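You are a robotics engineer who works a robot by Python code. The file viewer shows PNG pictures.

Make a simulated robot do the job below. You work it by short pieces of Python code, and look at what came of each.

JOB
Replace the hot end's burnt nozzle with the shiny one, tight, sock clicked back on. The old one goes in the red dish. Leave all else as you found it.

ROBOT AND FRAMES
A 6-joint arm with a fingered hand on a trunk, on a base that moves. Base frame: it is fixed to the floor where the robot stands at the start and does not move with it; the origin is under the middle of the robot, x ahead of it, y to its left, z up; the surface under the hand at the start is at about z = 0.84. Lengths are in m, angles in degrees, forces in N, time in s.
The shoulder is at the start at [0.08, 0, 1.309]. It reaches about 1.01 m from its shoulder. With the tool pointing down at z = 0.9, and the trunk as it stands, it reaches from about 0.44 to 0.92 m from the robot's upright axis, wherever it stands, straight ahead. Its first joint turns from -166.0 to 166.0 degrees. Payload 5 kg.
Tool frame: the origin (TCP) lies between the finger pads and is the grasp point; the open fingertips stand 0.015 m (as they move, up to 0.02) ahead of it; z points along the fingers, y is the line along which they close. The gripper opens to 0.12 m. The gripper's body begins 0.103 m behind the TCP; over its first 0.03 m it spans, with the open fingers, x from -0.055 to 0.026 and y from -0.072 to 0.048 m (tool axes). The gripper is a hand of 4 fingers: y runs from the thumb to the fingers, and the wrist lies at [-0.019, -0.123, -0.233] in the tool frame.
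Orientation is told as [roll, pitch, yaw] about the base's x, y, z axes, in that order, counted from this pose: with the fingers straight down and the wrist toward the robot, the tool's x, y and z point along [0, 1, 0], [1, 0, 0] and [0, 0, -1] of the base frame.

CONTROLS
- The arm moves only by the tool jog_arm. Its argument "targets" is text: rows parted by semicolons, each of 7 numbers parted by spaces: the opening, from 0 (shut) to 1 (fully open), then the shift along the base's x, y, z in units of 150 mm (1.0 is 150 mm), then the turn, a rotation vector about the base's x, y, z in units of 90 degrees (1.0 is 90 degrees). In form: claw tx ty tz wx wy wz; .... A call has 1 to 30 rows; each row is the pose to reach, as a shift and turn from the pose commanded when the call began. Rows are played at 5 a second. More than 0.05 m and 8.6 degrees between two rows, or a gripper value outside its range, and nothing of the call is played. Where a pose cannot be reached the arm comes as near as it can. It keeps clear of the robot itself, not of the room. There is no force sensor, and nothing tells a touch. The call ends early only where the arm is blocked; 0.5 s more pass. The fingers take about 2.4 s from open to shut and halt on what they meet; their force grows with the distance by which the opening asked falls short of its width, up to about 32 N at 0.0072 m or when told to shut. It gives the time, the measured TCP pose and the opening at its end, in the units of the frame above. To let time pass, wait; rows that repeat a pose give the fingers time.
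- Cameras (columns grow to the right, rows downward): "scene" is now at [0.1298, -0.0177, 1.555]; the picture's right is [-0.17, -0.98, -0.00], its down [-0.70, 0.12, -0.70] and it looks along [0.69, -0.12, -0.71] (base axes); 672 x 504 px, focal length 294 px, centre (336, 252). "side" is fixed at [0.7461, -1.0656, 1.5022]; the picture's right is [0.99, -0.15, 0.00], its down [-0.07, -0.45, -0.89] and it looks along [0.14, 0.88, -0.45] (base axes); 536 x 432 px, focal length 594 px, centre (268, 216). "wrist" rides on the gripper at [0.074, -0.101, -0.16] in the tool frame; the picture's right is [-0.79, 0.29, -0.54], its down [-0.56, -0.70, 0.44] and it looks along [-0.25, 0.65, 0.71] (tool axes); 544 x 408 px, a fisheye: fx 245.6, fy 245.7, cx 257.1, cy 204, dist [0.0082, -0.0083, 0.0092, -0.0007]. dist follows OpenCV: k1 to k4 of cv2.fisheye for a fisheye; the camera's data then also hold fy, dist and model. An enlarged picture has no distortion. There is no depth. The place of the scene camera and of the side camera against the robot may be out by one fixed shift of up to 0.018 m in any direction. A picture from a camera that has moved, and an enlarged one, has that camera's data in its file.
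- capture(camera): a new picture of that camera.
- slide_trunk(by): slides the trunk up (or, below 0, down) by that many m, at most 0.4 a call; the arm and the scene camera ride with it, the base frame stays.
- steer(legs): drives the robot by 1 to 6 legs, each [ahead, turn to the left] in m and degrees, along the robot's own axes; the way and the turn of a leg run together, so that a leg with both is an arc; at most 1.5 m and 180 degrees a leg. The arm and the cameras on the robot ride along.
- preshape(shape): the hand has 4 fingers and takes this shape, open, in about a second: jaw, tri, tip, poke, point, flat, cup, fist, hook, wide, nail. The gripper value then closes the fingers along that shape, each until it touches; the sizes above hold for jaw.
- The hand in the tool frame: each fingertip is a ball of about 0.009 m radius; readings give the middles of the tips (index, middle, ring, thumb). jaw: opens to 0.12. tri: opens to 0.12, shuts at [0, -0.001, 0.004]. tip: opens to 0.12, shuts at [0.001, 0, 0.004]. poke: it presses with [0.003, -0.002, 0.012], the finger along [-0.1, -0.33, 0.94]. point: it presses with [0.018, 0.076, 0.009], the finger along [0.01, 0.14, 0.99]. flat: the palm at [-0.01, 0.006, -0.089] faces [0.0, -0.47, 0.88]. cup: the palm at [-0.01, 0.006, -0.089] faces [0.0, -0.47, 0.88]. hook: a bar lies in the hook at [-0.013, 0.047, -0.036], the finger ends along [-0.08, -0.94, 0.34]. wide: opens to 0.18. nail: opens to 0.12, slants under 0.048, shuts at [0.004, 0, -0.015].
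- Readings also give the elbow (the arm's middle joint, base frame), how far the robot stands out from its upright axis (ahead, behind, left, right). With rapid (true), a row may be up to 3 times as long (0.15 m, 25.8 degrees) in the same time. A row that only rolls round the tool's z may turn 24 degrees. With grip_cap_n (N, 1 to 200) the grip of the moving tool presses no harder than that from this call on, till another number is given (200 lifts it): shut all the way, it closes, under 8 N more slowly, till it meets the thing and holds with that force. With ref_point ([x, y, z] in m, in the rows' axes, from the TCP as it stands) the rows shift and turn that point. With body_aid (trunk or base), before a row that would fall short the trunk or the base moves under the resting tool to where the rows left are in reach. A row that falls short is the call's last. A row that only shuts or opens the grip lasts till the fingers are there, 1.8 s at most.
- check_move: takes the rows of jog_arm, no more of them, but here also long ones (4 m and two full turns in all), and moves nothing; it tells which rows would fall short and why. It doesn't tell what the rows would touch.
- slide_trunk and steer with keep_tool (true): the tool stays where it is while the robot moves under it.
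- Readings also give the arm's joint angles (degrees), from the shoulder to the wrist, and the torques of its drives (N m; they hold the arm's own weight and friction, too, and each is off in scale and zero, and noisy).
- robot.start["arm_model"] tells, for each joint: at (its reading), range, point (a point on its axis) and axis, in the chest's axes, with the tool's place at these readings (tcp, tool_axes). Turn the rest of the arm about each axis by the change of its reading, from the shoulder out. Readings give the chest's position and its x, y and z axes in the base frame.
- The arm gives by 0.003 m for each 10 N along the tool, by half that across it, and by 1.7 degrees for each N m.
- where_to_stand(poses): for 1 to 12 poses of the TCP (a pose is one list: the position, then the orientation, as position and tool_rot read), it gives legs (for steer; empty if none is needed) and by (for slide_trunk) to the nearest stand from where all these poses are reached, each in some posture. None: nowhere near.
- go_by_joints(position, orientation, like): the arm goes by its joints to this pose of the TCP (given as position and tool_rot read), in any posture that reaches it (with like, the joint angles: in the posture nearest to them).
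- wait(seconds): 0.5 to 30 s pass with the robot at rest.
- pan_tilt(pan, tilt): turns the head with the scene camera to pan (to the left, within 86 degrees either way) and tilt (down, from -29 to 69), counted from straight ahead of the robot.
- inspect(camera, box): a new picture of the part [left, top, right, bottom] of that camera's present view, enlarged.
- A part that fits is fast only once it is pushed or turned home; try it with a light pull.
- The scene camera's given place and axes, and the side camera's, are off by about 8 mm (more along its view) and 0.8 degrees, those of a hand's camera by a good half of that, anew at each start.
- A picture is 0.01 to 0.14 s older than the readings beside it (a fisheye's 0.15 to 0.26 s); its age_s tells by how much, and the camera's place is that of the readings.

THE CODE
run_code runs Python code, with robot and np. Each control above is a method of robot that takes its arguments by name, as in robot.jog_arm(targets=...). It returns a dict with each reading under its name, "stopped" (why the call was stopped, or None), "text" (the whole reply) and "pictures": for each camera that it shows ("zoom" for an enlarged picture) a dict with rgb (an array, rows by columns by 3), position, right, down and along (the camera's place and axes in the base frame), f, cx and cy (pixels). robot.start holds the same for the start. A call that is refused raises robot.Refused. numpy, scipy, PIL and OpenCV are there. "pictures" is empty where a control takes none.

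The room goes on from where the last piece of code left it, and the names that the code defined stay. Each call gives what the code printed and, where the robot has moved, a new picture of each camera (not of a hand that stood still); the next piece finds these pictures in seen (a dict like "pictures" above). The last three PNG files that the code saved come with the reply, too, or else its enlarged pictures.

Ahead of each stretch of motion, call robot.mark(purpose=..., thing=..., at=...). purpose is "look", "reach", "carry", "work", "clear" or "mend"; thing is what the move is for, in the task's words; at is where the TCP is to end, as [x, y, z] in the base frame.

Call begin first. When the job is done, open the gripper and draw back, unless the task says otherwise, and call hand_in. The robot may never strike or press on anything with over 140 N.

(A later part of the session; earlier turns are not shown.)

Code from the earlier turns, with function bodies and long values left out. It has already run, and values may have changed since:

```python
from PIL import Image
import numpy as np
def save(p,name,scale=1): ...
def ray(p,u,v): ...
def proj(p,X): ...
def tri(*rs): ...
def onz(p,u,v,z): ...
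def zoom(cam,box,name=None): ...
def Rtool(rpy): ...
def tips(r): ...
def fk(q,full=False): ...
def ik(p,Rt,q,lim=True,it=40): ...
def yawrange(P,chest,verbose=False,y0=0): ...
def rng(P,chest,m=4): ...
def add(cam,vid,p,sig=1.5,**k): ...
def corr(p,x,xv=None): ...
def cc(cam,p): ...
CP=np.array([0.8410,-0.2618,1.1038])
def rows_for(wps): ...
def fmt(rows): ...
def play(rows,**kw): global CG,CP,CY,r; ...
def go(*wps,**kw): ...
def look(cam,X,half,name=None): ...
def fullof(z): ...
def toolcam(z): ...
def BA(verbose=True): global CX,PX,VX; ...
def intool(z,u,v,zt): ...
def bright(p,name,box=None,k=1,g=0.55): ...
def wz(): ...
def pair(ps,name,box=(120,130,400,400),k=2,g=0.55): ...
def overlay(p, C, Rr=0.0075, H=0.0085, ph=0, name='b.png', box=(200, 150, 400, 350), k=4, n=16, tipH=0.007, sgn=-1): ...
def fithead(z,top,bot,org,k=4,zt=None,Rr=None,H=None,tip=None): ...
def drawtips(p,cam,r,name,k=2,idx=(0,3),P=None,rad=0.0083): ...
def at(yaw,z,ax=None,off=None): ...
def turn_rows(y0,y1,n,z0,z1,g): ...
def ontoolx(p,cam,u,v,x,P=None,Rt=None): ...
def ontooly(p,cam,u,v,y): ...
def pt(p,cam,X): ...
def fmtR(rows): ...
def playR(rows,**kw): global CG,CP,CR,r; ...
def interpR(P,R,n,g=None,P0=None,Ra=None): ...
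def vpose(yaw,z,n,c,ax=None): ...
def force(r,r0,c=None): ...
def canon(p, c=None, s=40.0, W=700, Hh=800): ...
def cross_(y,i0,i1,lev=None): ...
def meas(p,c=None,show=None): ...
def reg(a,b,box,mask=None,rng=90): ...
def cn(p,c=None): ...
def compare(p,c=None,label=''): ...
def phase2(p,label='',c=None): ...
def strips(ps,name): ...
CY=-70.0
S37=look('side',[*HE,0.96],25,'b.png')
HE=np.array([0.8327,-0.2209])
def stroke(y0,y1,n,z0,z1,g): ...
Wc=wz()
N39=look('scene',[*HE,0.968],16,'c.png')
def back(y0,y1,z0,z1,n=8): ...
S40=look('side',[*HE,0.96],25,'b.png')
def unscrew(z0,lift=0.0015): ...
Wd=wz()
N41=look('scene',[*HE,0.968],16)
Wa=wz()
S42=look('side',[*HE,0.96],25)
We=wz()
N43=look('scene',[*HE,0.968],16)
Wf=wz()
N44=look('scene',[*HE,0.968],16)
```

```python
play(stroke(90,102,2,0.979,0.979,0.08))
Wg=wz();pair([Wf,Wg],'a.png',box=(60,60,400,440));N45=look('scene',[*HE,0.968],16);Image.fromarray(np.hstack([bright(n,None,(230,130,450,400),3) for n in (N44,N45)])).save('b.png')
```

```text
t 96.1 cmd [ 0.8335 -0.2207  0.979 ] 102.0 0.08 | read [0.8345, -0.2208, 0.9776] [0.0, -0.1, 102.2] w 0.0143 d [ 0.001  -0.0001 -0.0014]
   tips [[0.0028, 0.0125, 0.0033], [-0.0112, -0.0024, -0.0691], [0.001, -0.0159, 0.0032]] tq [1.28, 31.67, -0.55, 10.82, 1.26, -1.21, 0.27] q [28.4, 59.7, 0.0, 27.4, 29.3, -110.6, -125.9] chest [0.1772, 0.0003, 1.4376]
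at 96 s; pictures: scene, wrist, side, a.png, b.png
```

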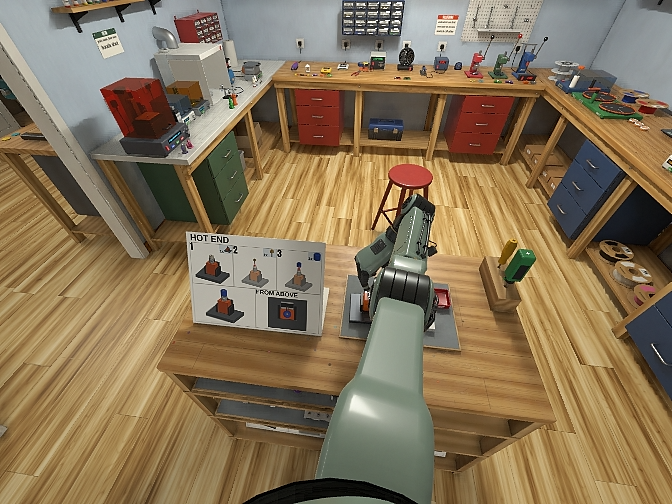

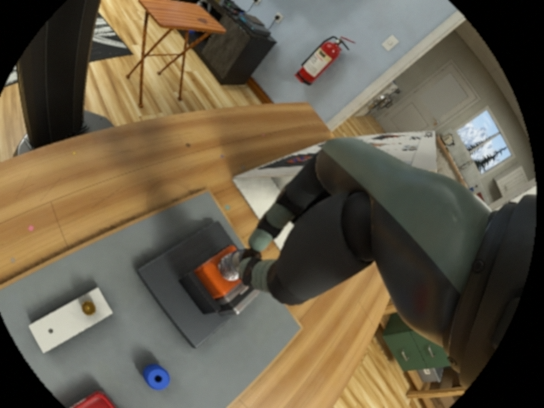

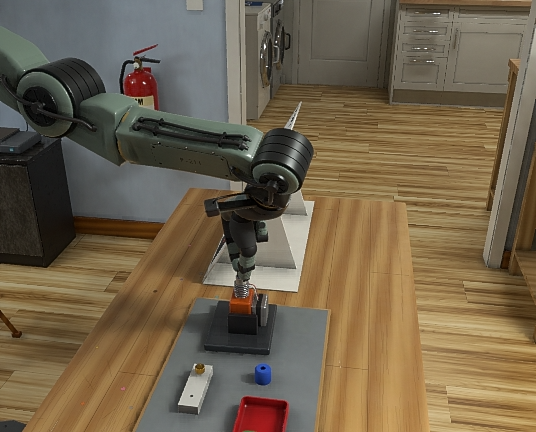

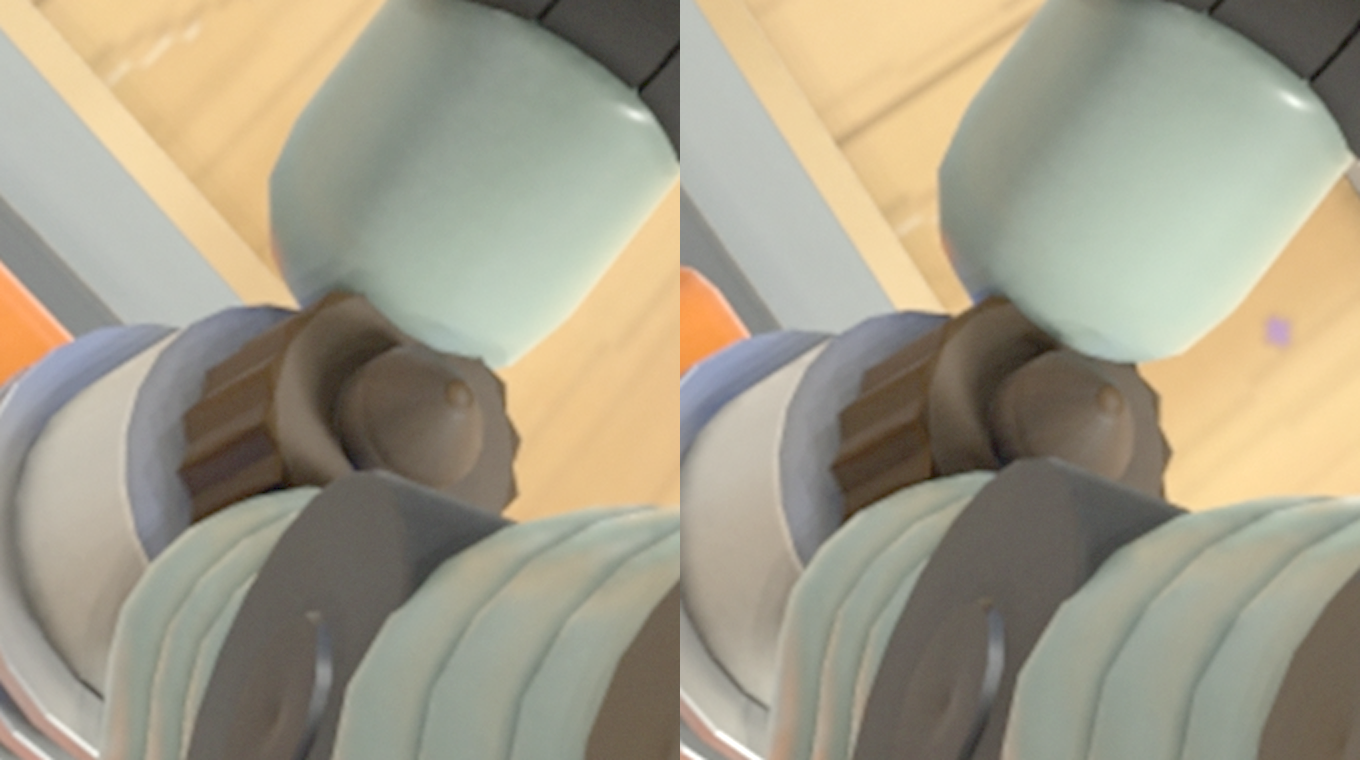

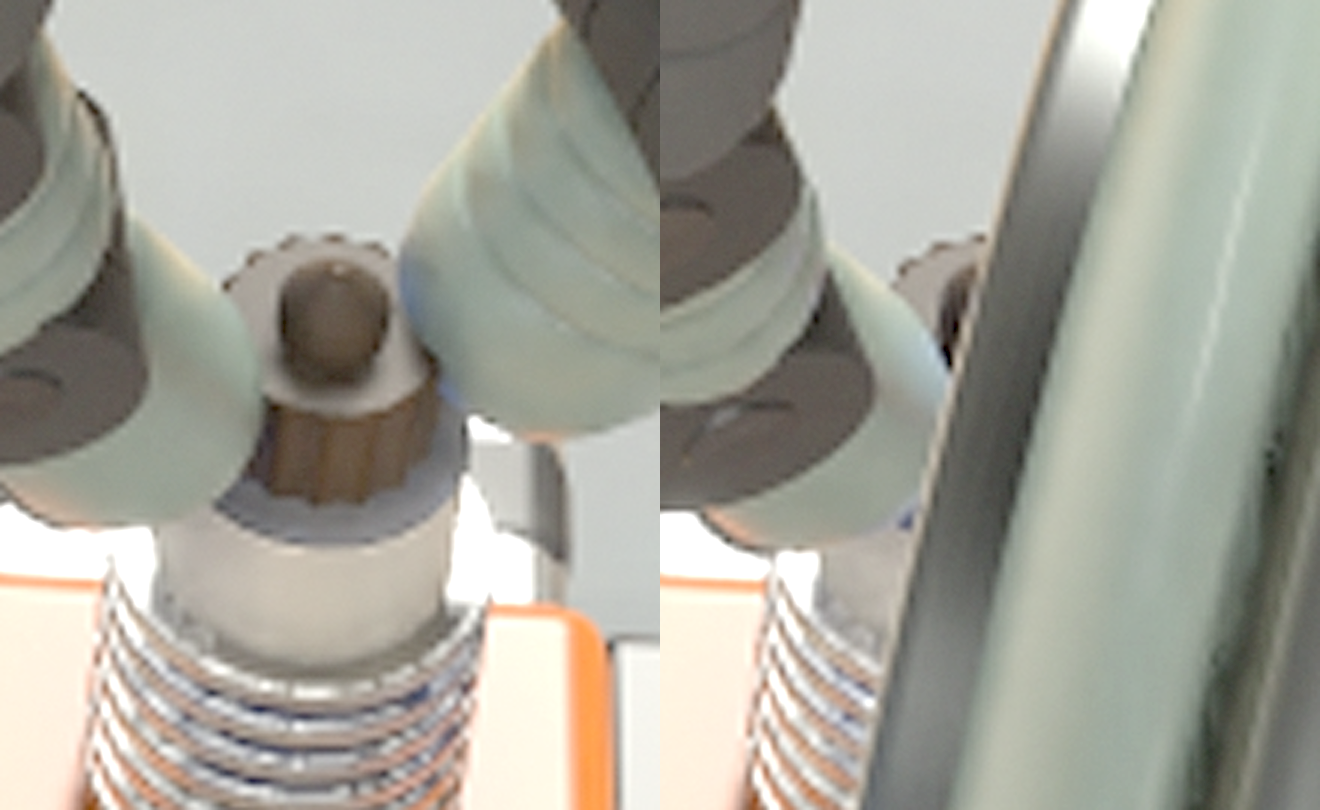

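```python
rows=[(0.08,at(102,0.976),102)]+[(0.27,at(102,0.976),102)]+[(0.27 if i<5 else 0.22,p,y) for i,(g,p,y) in enumerate(stroke(102,-10,6,0.976,0.9735,0.27))]
play(rows)
Wa=wz();bright(Wa,'a.png',None,2);S46=look('side',[*HE,0.96],25,'b.png');strips([S37,S40,S42,S46],'c.png');compare(S46,None,'S46')
```

```text
t 99.5 cmd [ 0.8326 -0.2217  0.9735] -10.0 0.22 | read [0.8335, -0.2209, 0.9729] [0.2, 0.2, -10.0] w 0.0291 d [ 0.0009  0.0008 -0.0006]
   tips [[0.0005, 0.0231, 0.0045], [-0.0119, -0.0043, -0.0559], [-0.0003, -0.0212, 0.0026]] tq [-0.5, 20.29, -0.01, 10.72, 0.42, 1.34, 0.14] q [25.9, 21.9, 0.0, 97.3, 9.6, -83.4, -13.8] chest [0.1757, -0.0004, 1.4389]
S46 fins [-9.8  3.7  0.9] cone [-10.9 -37.1   0.9] rise mm 1.200 phase -10.2 amp 4.4
at 99 s; pictures: scene, wrist, side, a.png, b.png, c.png
```

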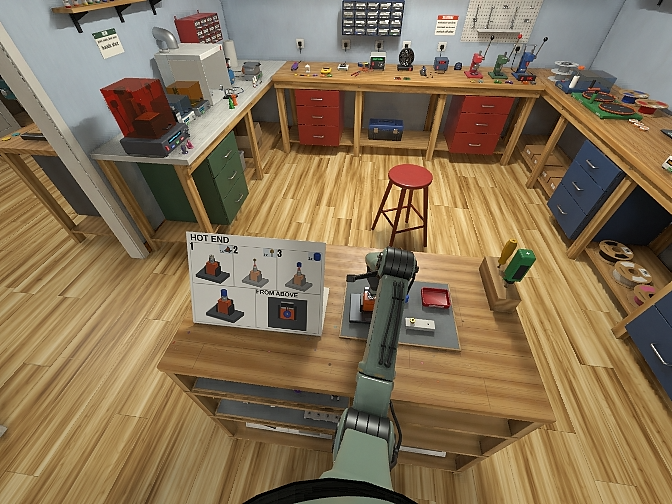

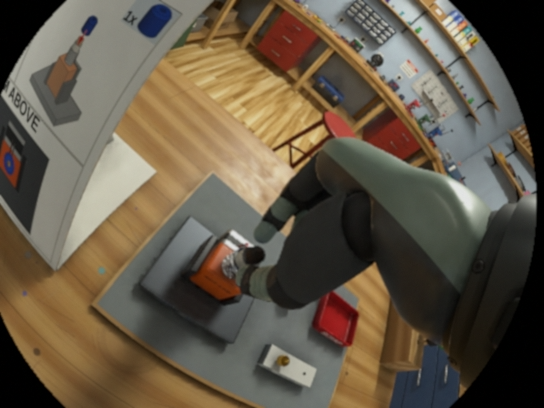

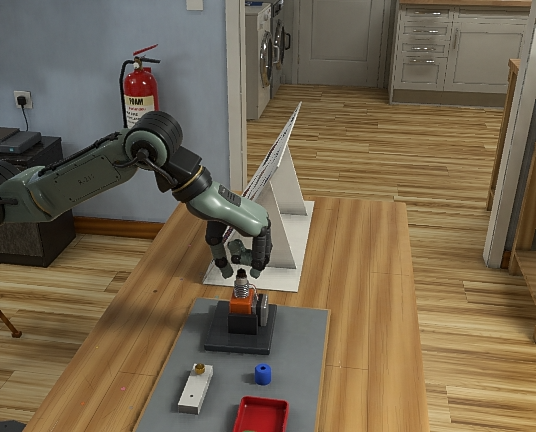

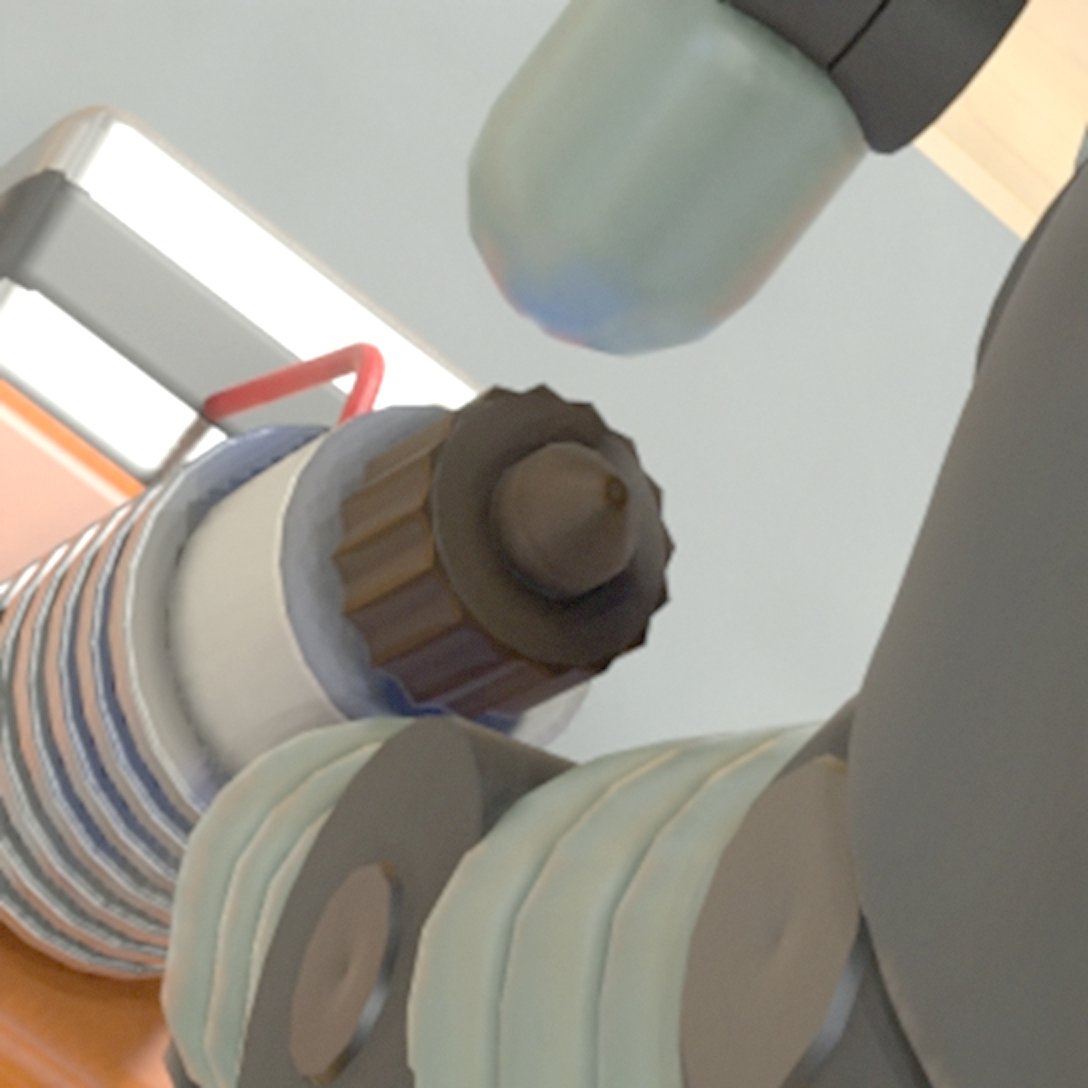

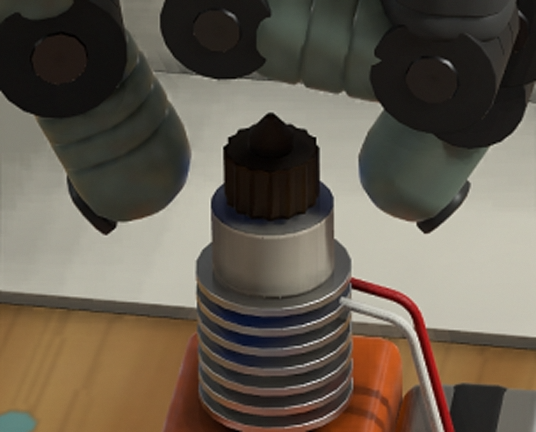

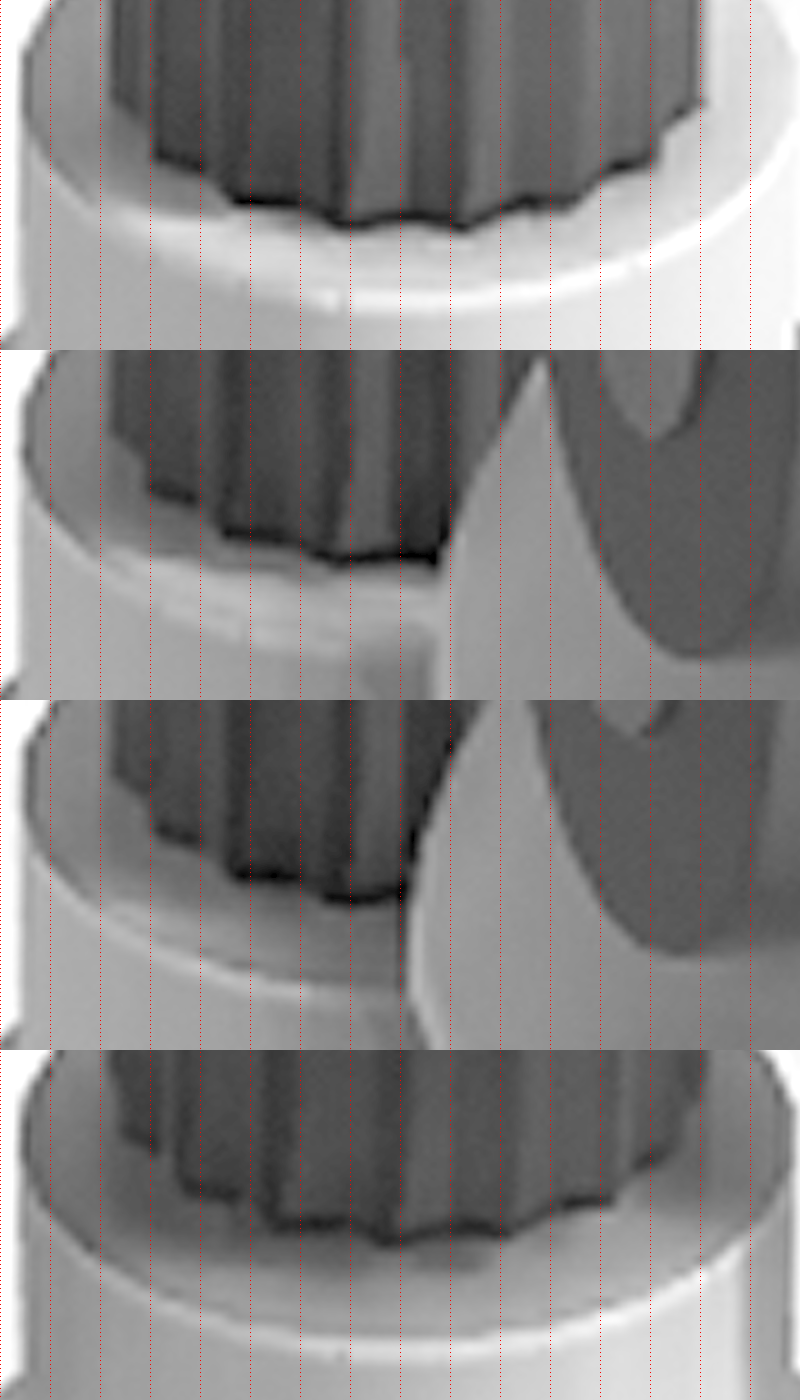

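```python
HE=np.array([0.8327,-0.2211])
rows=[(0.08,at(-10,0.9738),CY),(0.08,at(-10,0.9738),CY)]+stroke(-10,92,7,0.9738,0.9762,0.08)
play(rows,grip_cap_n=10)
Wh=wz();pair([Wa,Wh],'a.png',box=(60,60,400,440))
```

```text
t 102.6 cmd [ 0.8335 -0.2211  0.9762] 92.0 0.08 | read [0.8345, -0.2207, 0.9742] [-0.1, -0.1, 92.3] w 0.0126 d [ 0.001   0.0004 -0.002 ]
   tips [[0.0021, 0.0128, 0.0039], [-0.0109, -0.0027, -0.0696], [0.0005, -0.015, 0.0032]] tq [0.88, 30.25, -0.01, 9.52, 1.79, -0.77, 0.19] q [29.7, 53.7, 0.0, 39.3, 33.3, -111.2, -114.8] chest [0.176, -0.0009, 1.4388]
at 103 s; pictures: scene, wrist, side, a.png
```

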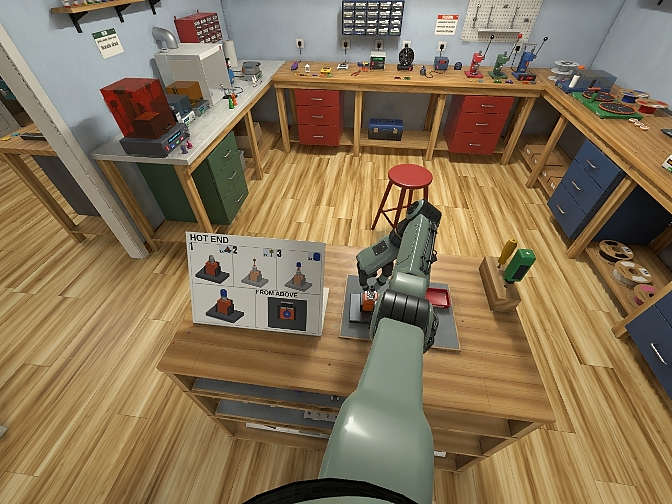

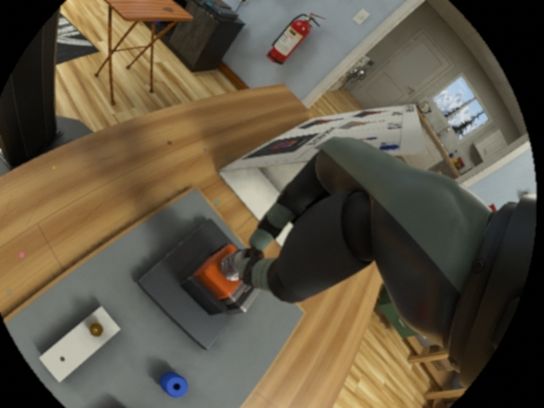

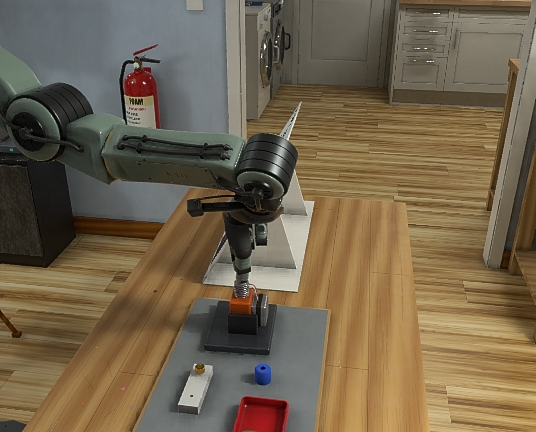

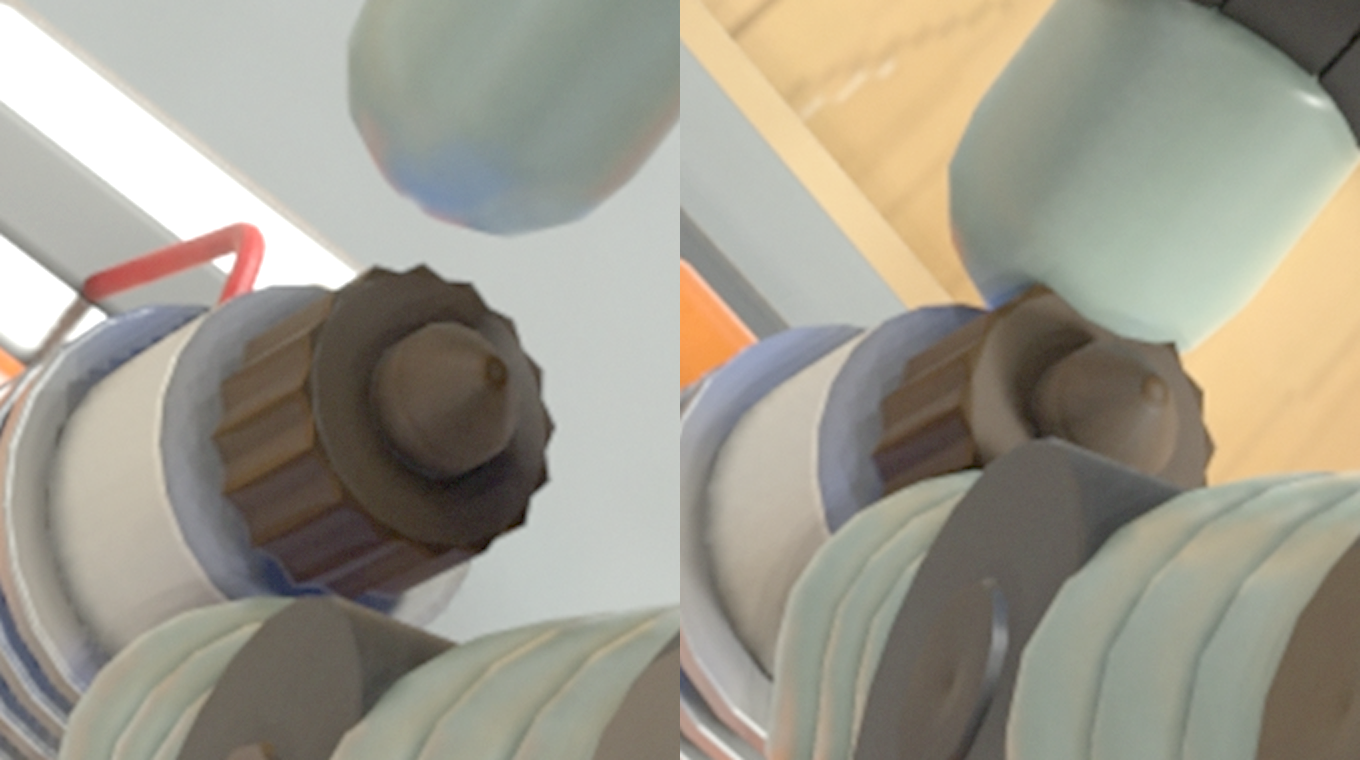

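```python
def unscrew2(z0,lift=0.0022):
    rows=[(0.08,CP.copy(),CY),(0.08,CP.copy(),CY)]+stroke(-70,90,10,z0,z0+0.0004+lift,0.08)
    play(rows,grip_cap_n=10)
play(back(92,-70,0.9755,0.974))
S47=look('side',[*HE,0.96],25)
unscrew2(0.974)
Wi=wz();pair([Wh,Wi],'a.png',box=(60,60,400,440));strips([S42,S46,S47],'c.png')
```

```text
t 106.5 cmd [ 0.8319 -0.2214  0.974 ] -70.0 0.22 | read [0.8327, -0.2204, 0.9739] [0.2, -0.1, -70.1] w 0.0278 d [ 0.0008  0.001  -0.0001]
   tips [[0.001, 0.0229, 0.0048], [-0.012, -0.0052, -0.0562], [0.0012, -0.0229, 0.0034]] tq [0.59, 20.77, -0.13, 10.58, -1.03, 0.81, 0.2] q [12.3, 24.9, 0.0, 92.2, -30.7, -94.3, 49.2] chest [0.1758, -0.0003, 1.4389]
t 110.2 cmd [ 0.8335 -0.2211  0.9766] 90.0 0.08 | read [0.8346, -0.2211, 0.9745] [-0.3, -0.1, 90.0] w 0.0136 d [ 0.0011  0.     -0.0021]
   tips [[0.0022, 0.0137, 0.0043], [-0.0118, -0.0029, -0.0681], [0.0003, -0.0152, 0.0029]] tq [0.19, 30.2, -0.35, 9.75, 1.72, -1.53, 0.38] q [30.0, 52.5, 0.0, 41.7, 34.1, -111.0, -112.4] chest [0.1761, -0.0008, 1.4389]
at 110 s; pictures: scene, wrist, side, a.png, c.png
```

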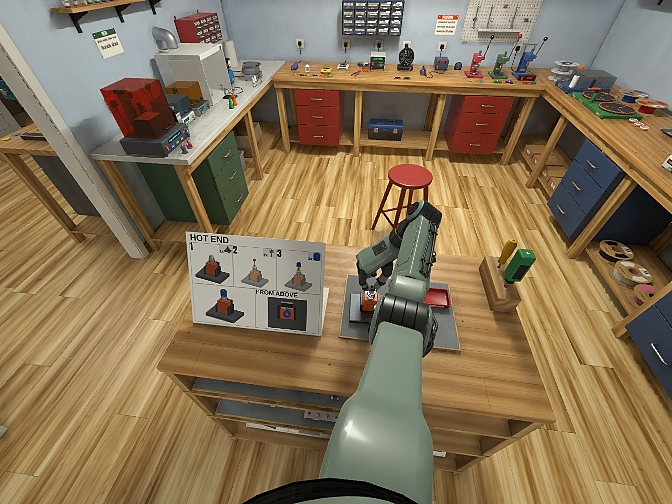

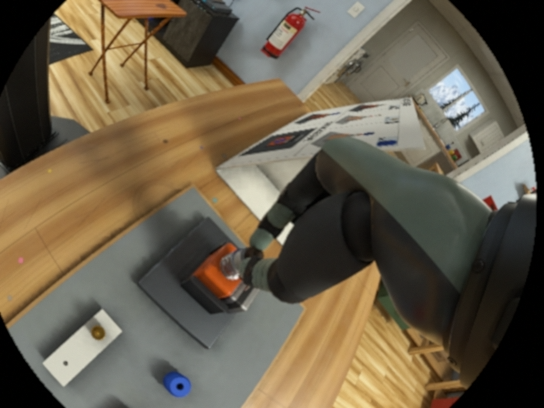

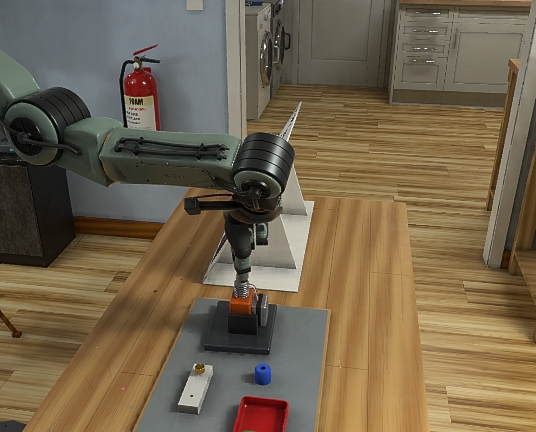

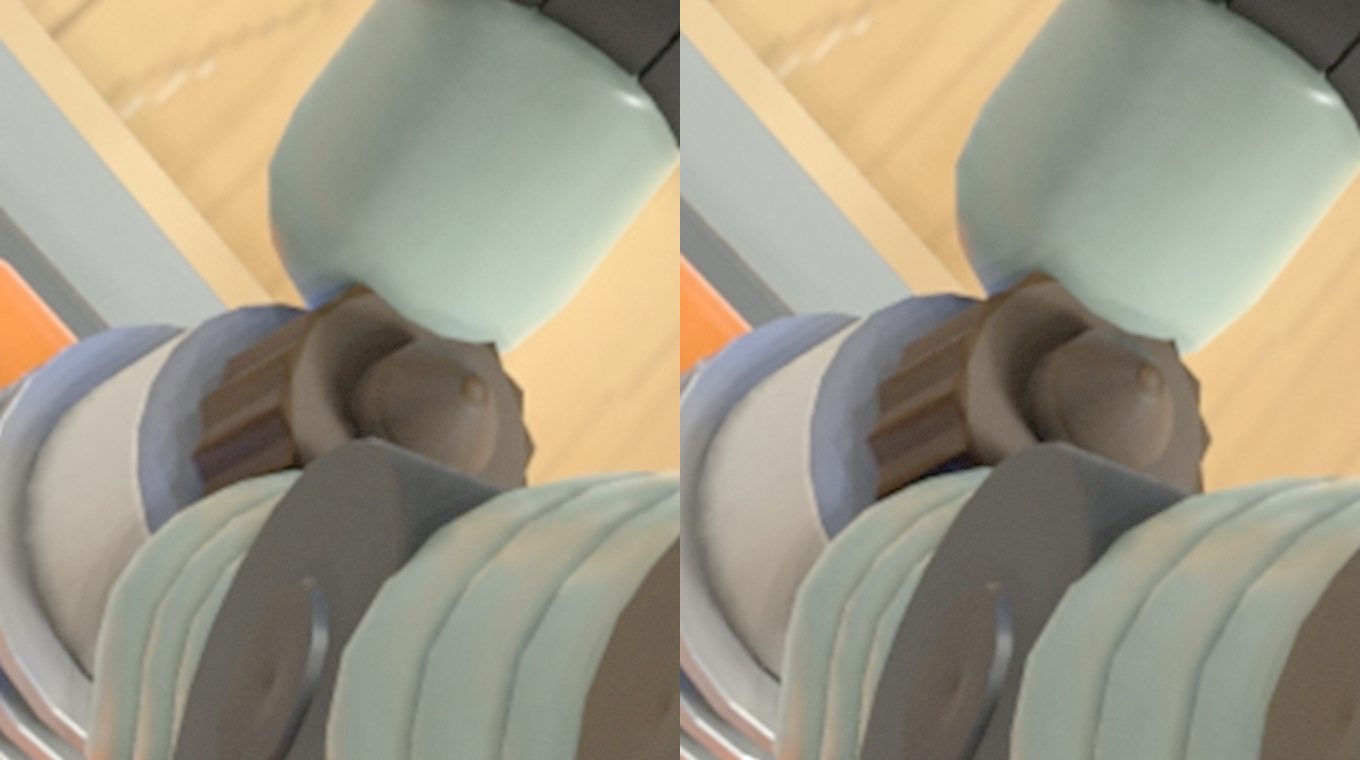

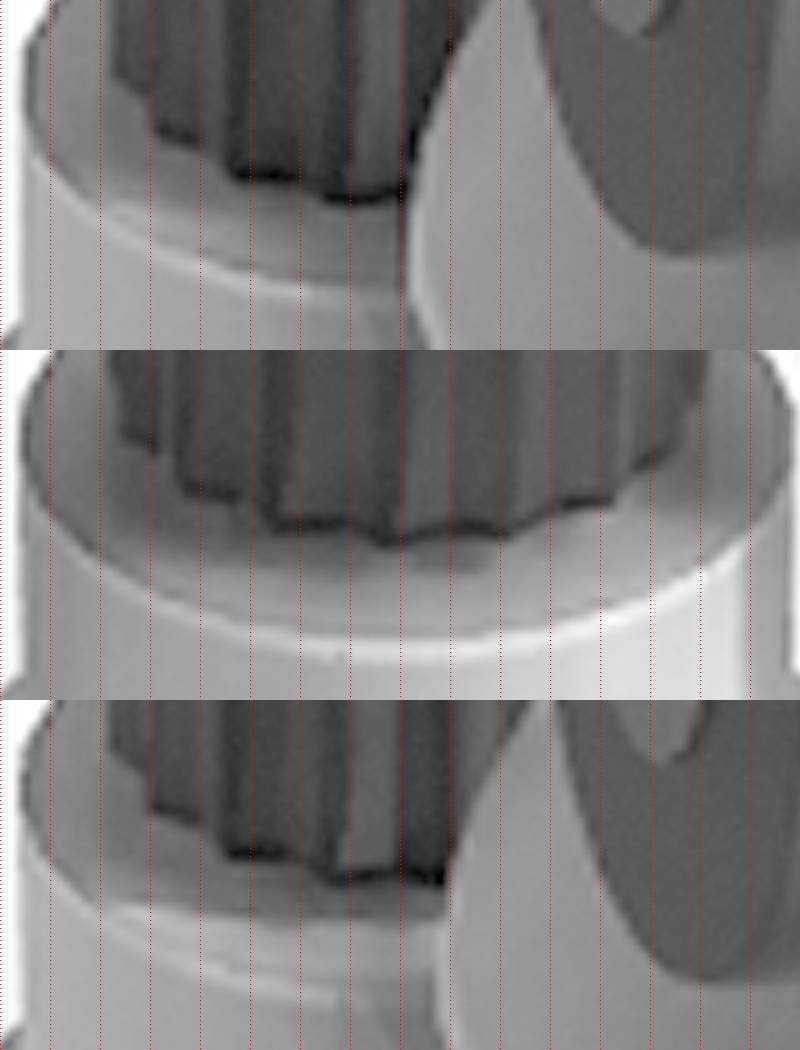

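```python
play(back(90,-70,0.9758,0.9743))
S48=look('side',[*HE,0.96],25)
unscrew2(0.9743)
Wj=wz();pair([Wi,Wj],'a.png',box=(60,60,400,440));strips([S46,S47,S48],'c.png')
```

```text
t 114.0 cmd [ 0.8319 -0.2214  0.9743] -70.0 0.22 | read [0.8321, -0.2201, 0.9739] [0.1, 0.1, -70.1] w 0.0295 d [ 0.0002  0.0013 -0.0004]
   tips [[0.001, 0.0223, 0.0046], [-0.0122, -0.0043, -0.0556], [0.0004, -0.0234, 0.0031]] tq [0.75, 20.65, -0.95, 10.65, -0.82, 0.85, 0.06] q [12.3, 25.1, 0.0, 92.1, -30.7, -94.4, 49.1] chest [0.1758, -0.0002, 1.4389]
t 117.9 cmd [ 0.8335 -0.2211  0.9769] 90.0 0.08 | read [0.8346, -0.2206, 0.9756] [-0.1, -0.3, 90.1] w 0.0127 d [ 0.0011  0.0005 -0.0013]
   tips [[0.0038, 0.0126, 0.005], [-0.0116, -0.0019, -0.0688], [-0.0003, -0.0156, 0.0034]] tq [0.82, 30.55, -0.57, 9.57, 1.54, -1.51, 0.34] q [30.0, 52.7, 0.0, 41.4, 34.2, -111.0, -112.4] chest [0.1762, -0.0007, 1.4389]
at 118 s; pictures: scene, wrist, side, a.png, c.png
```

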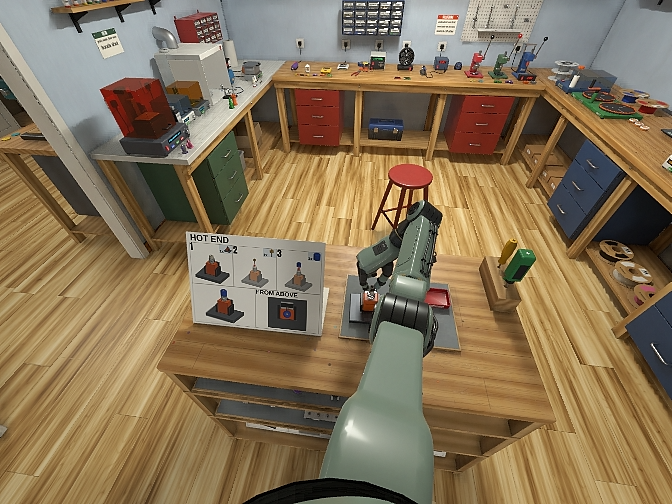

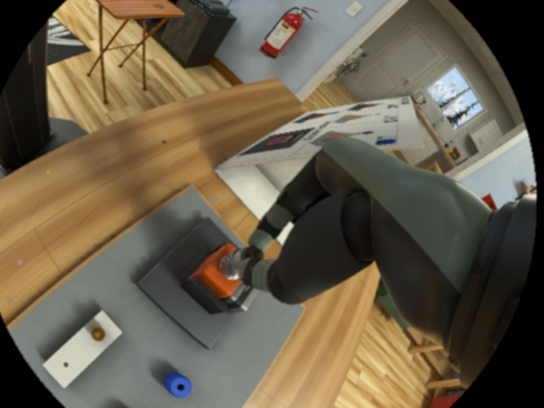

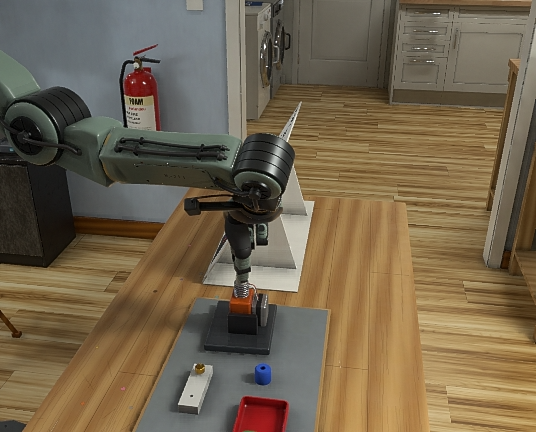

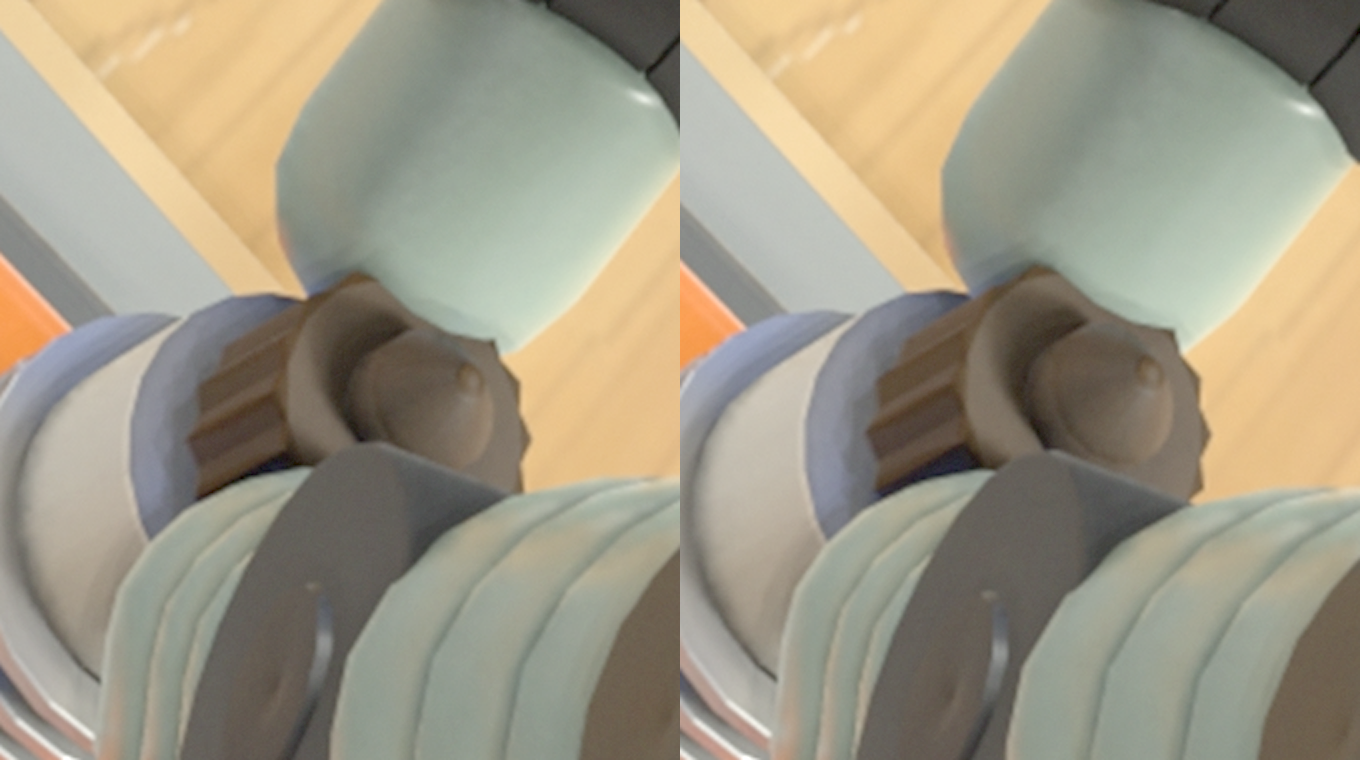

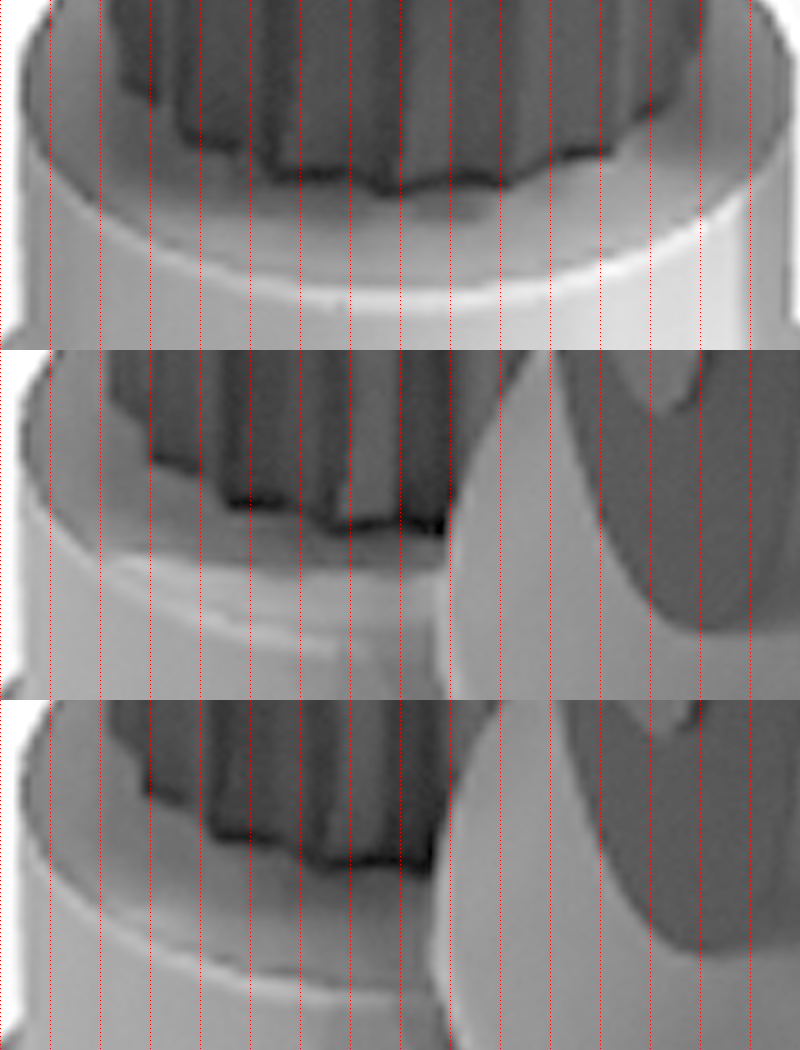

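```python
play(back(90,-70,0.9762,0.9746))
S49=look('side',[*HE,0.96],25)
unscrew2(0.9746)
Wk=wz();pair([Wj,Wk],'a.png',box=(60,60,400,440));strips([S47,S48,S49],'c.png')
```

```text
t 121.7 cmd [ 0.8319 -0.2214  0.9746] -70.0 0.22 | read [0.8316, -0.2208, 0.9735] [0.3, 0.1, -70.1] w 0.0287 d [-0.0003  0.0006 -0.0011]
   tips [[0.0011, 0.022, 0.0047], [-0.0121, -0.0039, -0.0552], [-0.0002, -0.0248, 0.0034]] tq [-0.28, 21.52, -0.18, 9.19, -1.05, 0.98, 0.09] q [12.4, 25.0, 0.0, 92.3, -30.5, -94.5, 49.1] chest [0.1758, -0.0002, 1.4389]
t 125.5 cmd [ 0.8335 -0.2211  0.9772] 90.0 0.08 | read [0.8342, -0.2217, 0.9746] [-0.2, -0.4, 90.2] w 0.0163 d [ 0.0007 -0.0006 -0.0026]
   tips [[0.0026, 0.0131, 0.0039], [-0.0112, -0.0031, -0.0693], [0.0014, -0.0154, 0.0021]] tq [1.46, 29.88, -0.98, 9.68, 1.21, -1.43, 0.25] q [30.0, 52.7, 0.0, 41.5, 34.3, -111.0, -112.5] chest [0.1776, -0.0002, 1.438]
at 125 s; pictures: scene, wrist, side, a.png, c.png
```

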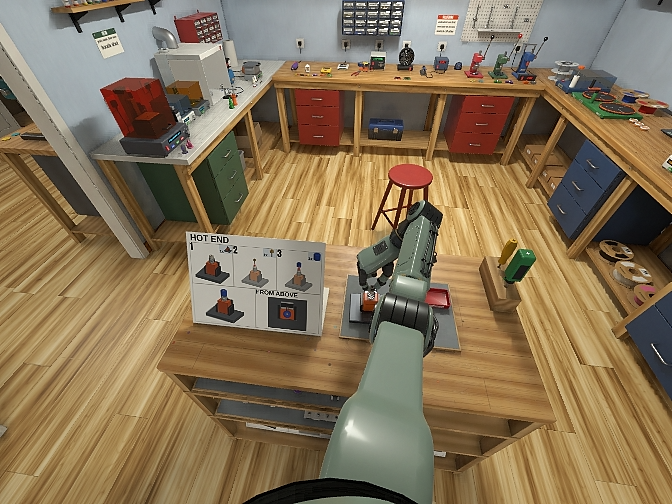

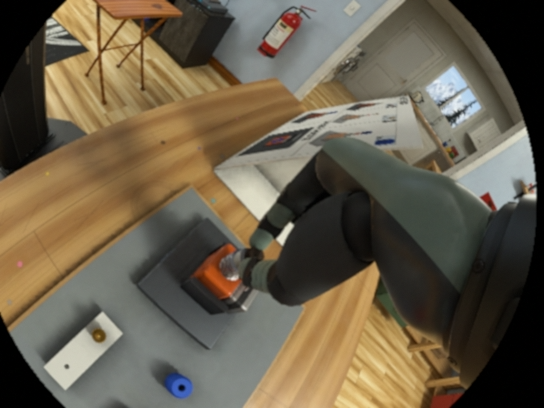

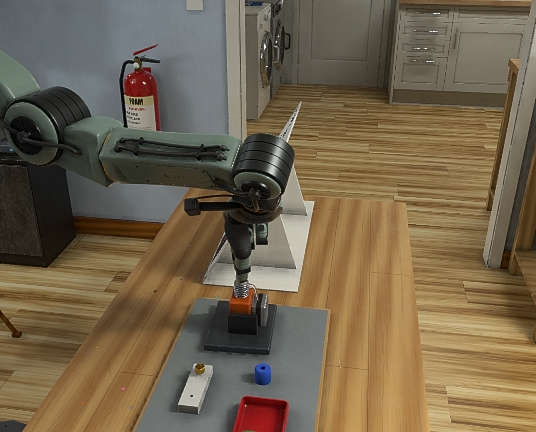

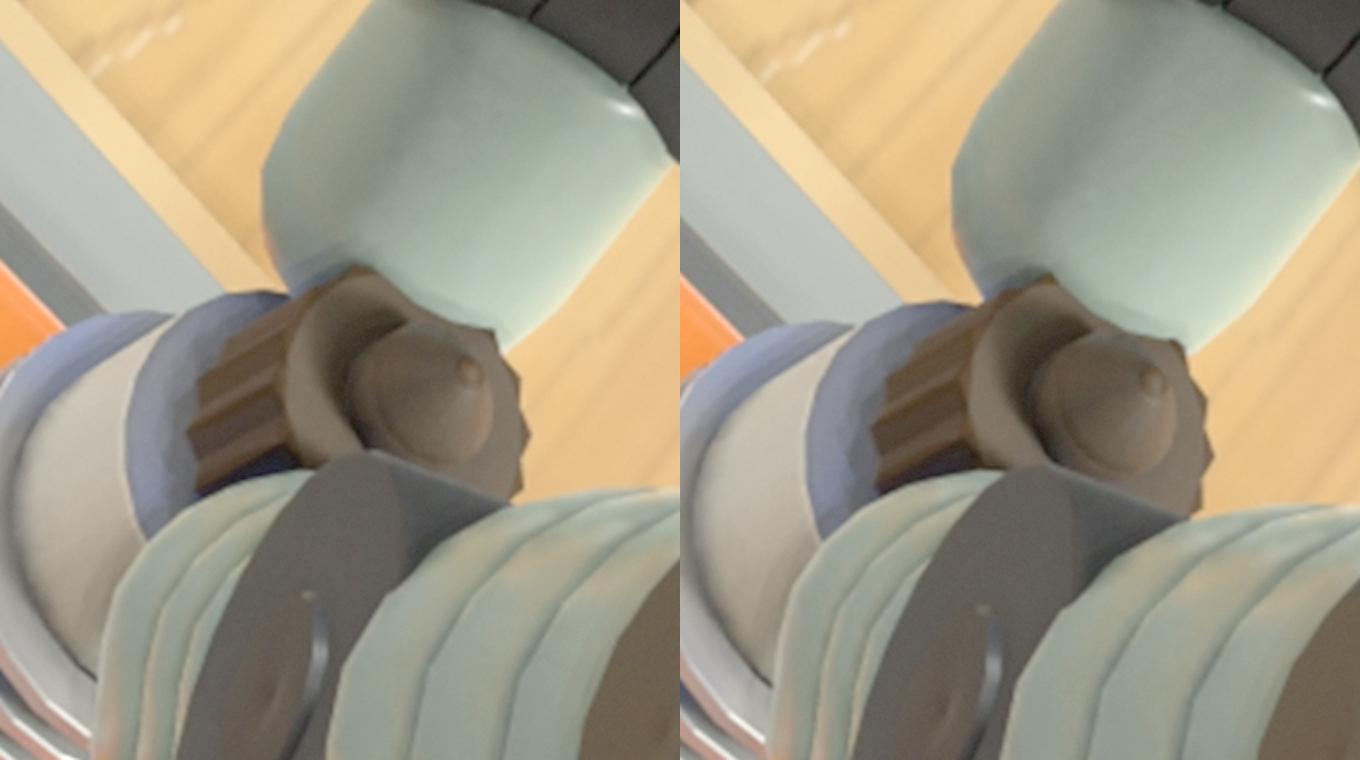

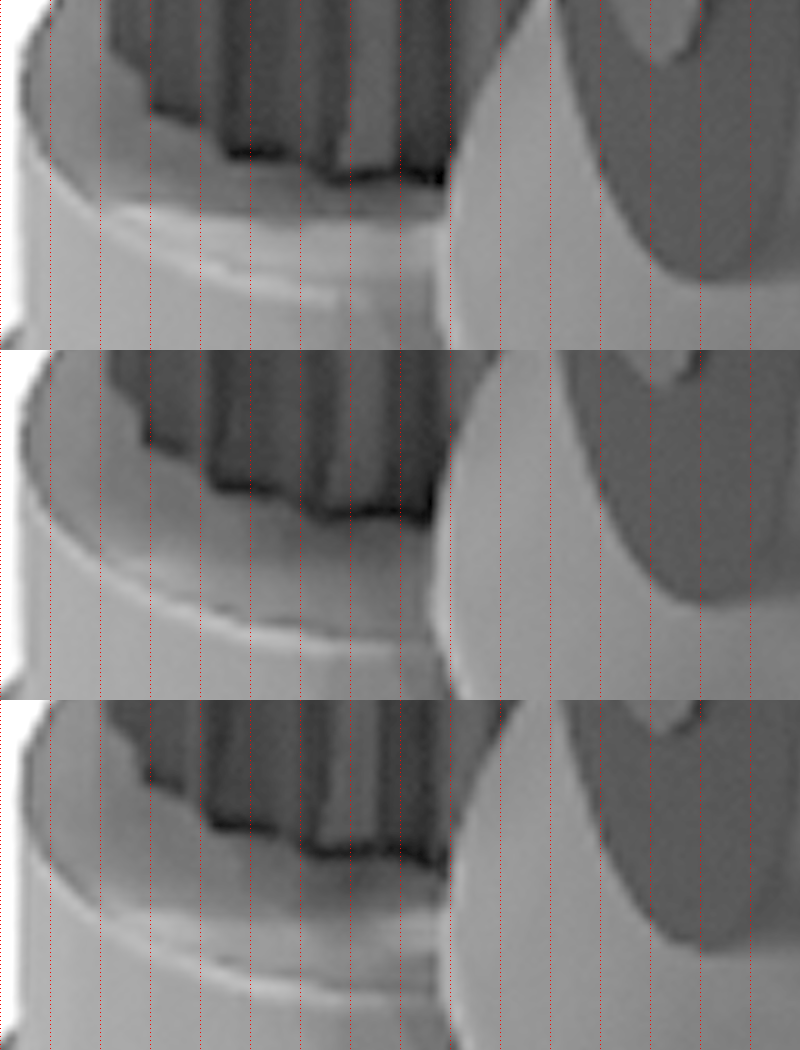

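```python
play(back(90,-70,0.9765,0.9749))
S50=look('side',[*HE,0.96],25)
unscrew2(0.9749)
Wl=wz();pair([Wk,Wl],'a.png',box=(60,60,400,440));strips([S48,S49,S50],'c.png')
```

```text
t 129.3 cmd [ 0.8319 -0.2214  0.9749] -70.0 0.22 | read [0.833, -0.2219, 0.9745] [0.3, 0.0, -70.2] w 0.029 d [ 0.0011 -0.0005 -0.0004]
   tips [[0.0013, 0.025, 0.005], [-0.0119, -0.0041, -0.0563], [-0.0002, -0.0244, 0.0028]] tq [-0.16, 20.82, -0.2, 9.67, -0.84, 0.96, 0.07] q [12.4, 25.1, 0.0, 92.3, -30.5, -94.5, 49.3] chest [0.1764, 0.0007, 1.4372]
t 133.0 cmd [ 0.8335 -0.2211  0.9775] 90.0 0.08 | read [0.8341, -0.2219, 0.9753] [-0.1, -0.3, 90.0] w 0.0139 d [ 0.0006 -0.0008 -0.0022]
   tips [[0.0034, 0.0132, 0.004], [-0.0113, -0.0015, -0.0702], [0.0016, -0.0148, 0.0029]] tq [0.69, 29.49, -1.15, 9.1, 1.42, -1.26, 0.26] q [30.1, 52.6, 0.0, 41.7, 34.3, -111.1, -112.2] chest [0.1783, -0.0016, 1.4393]
at 133 s; pictures: scene, wrist, side, a.png, c.png
```

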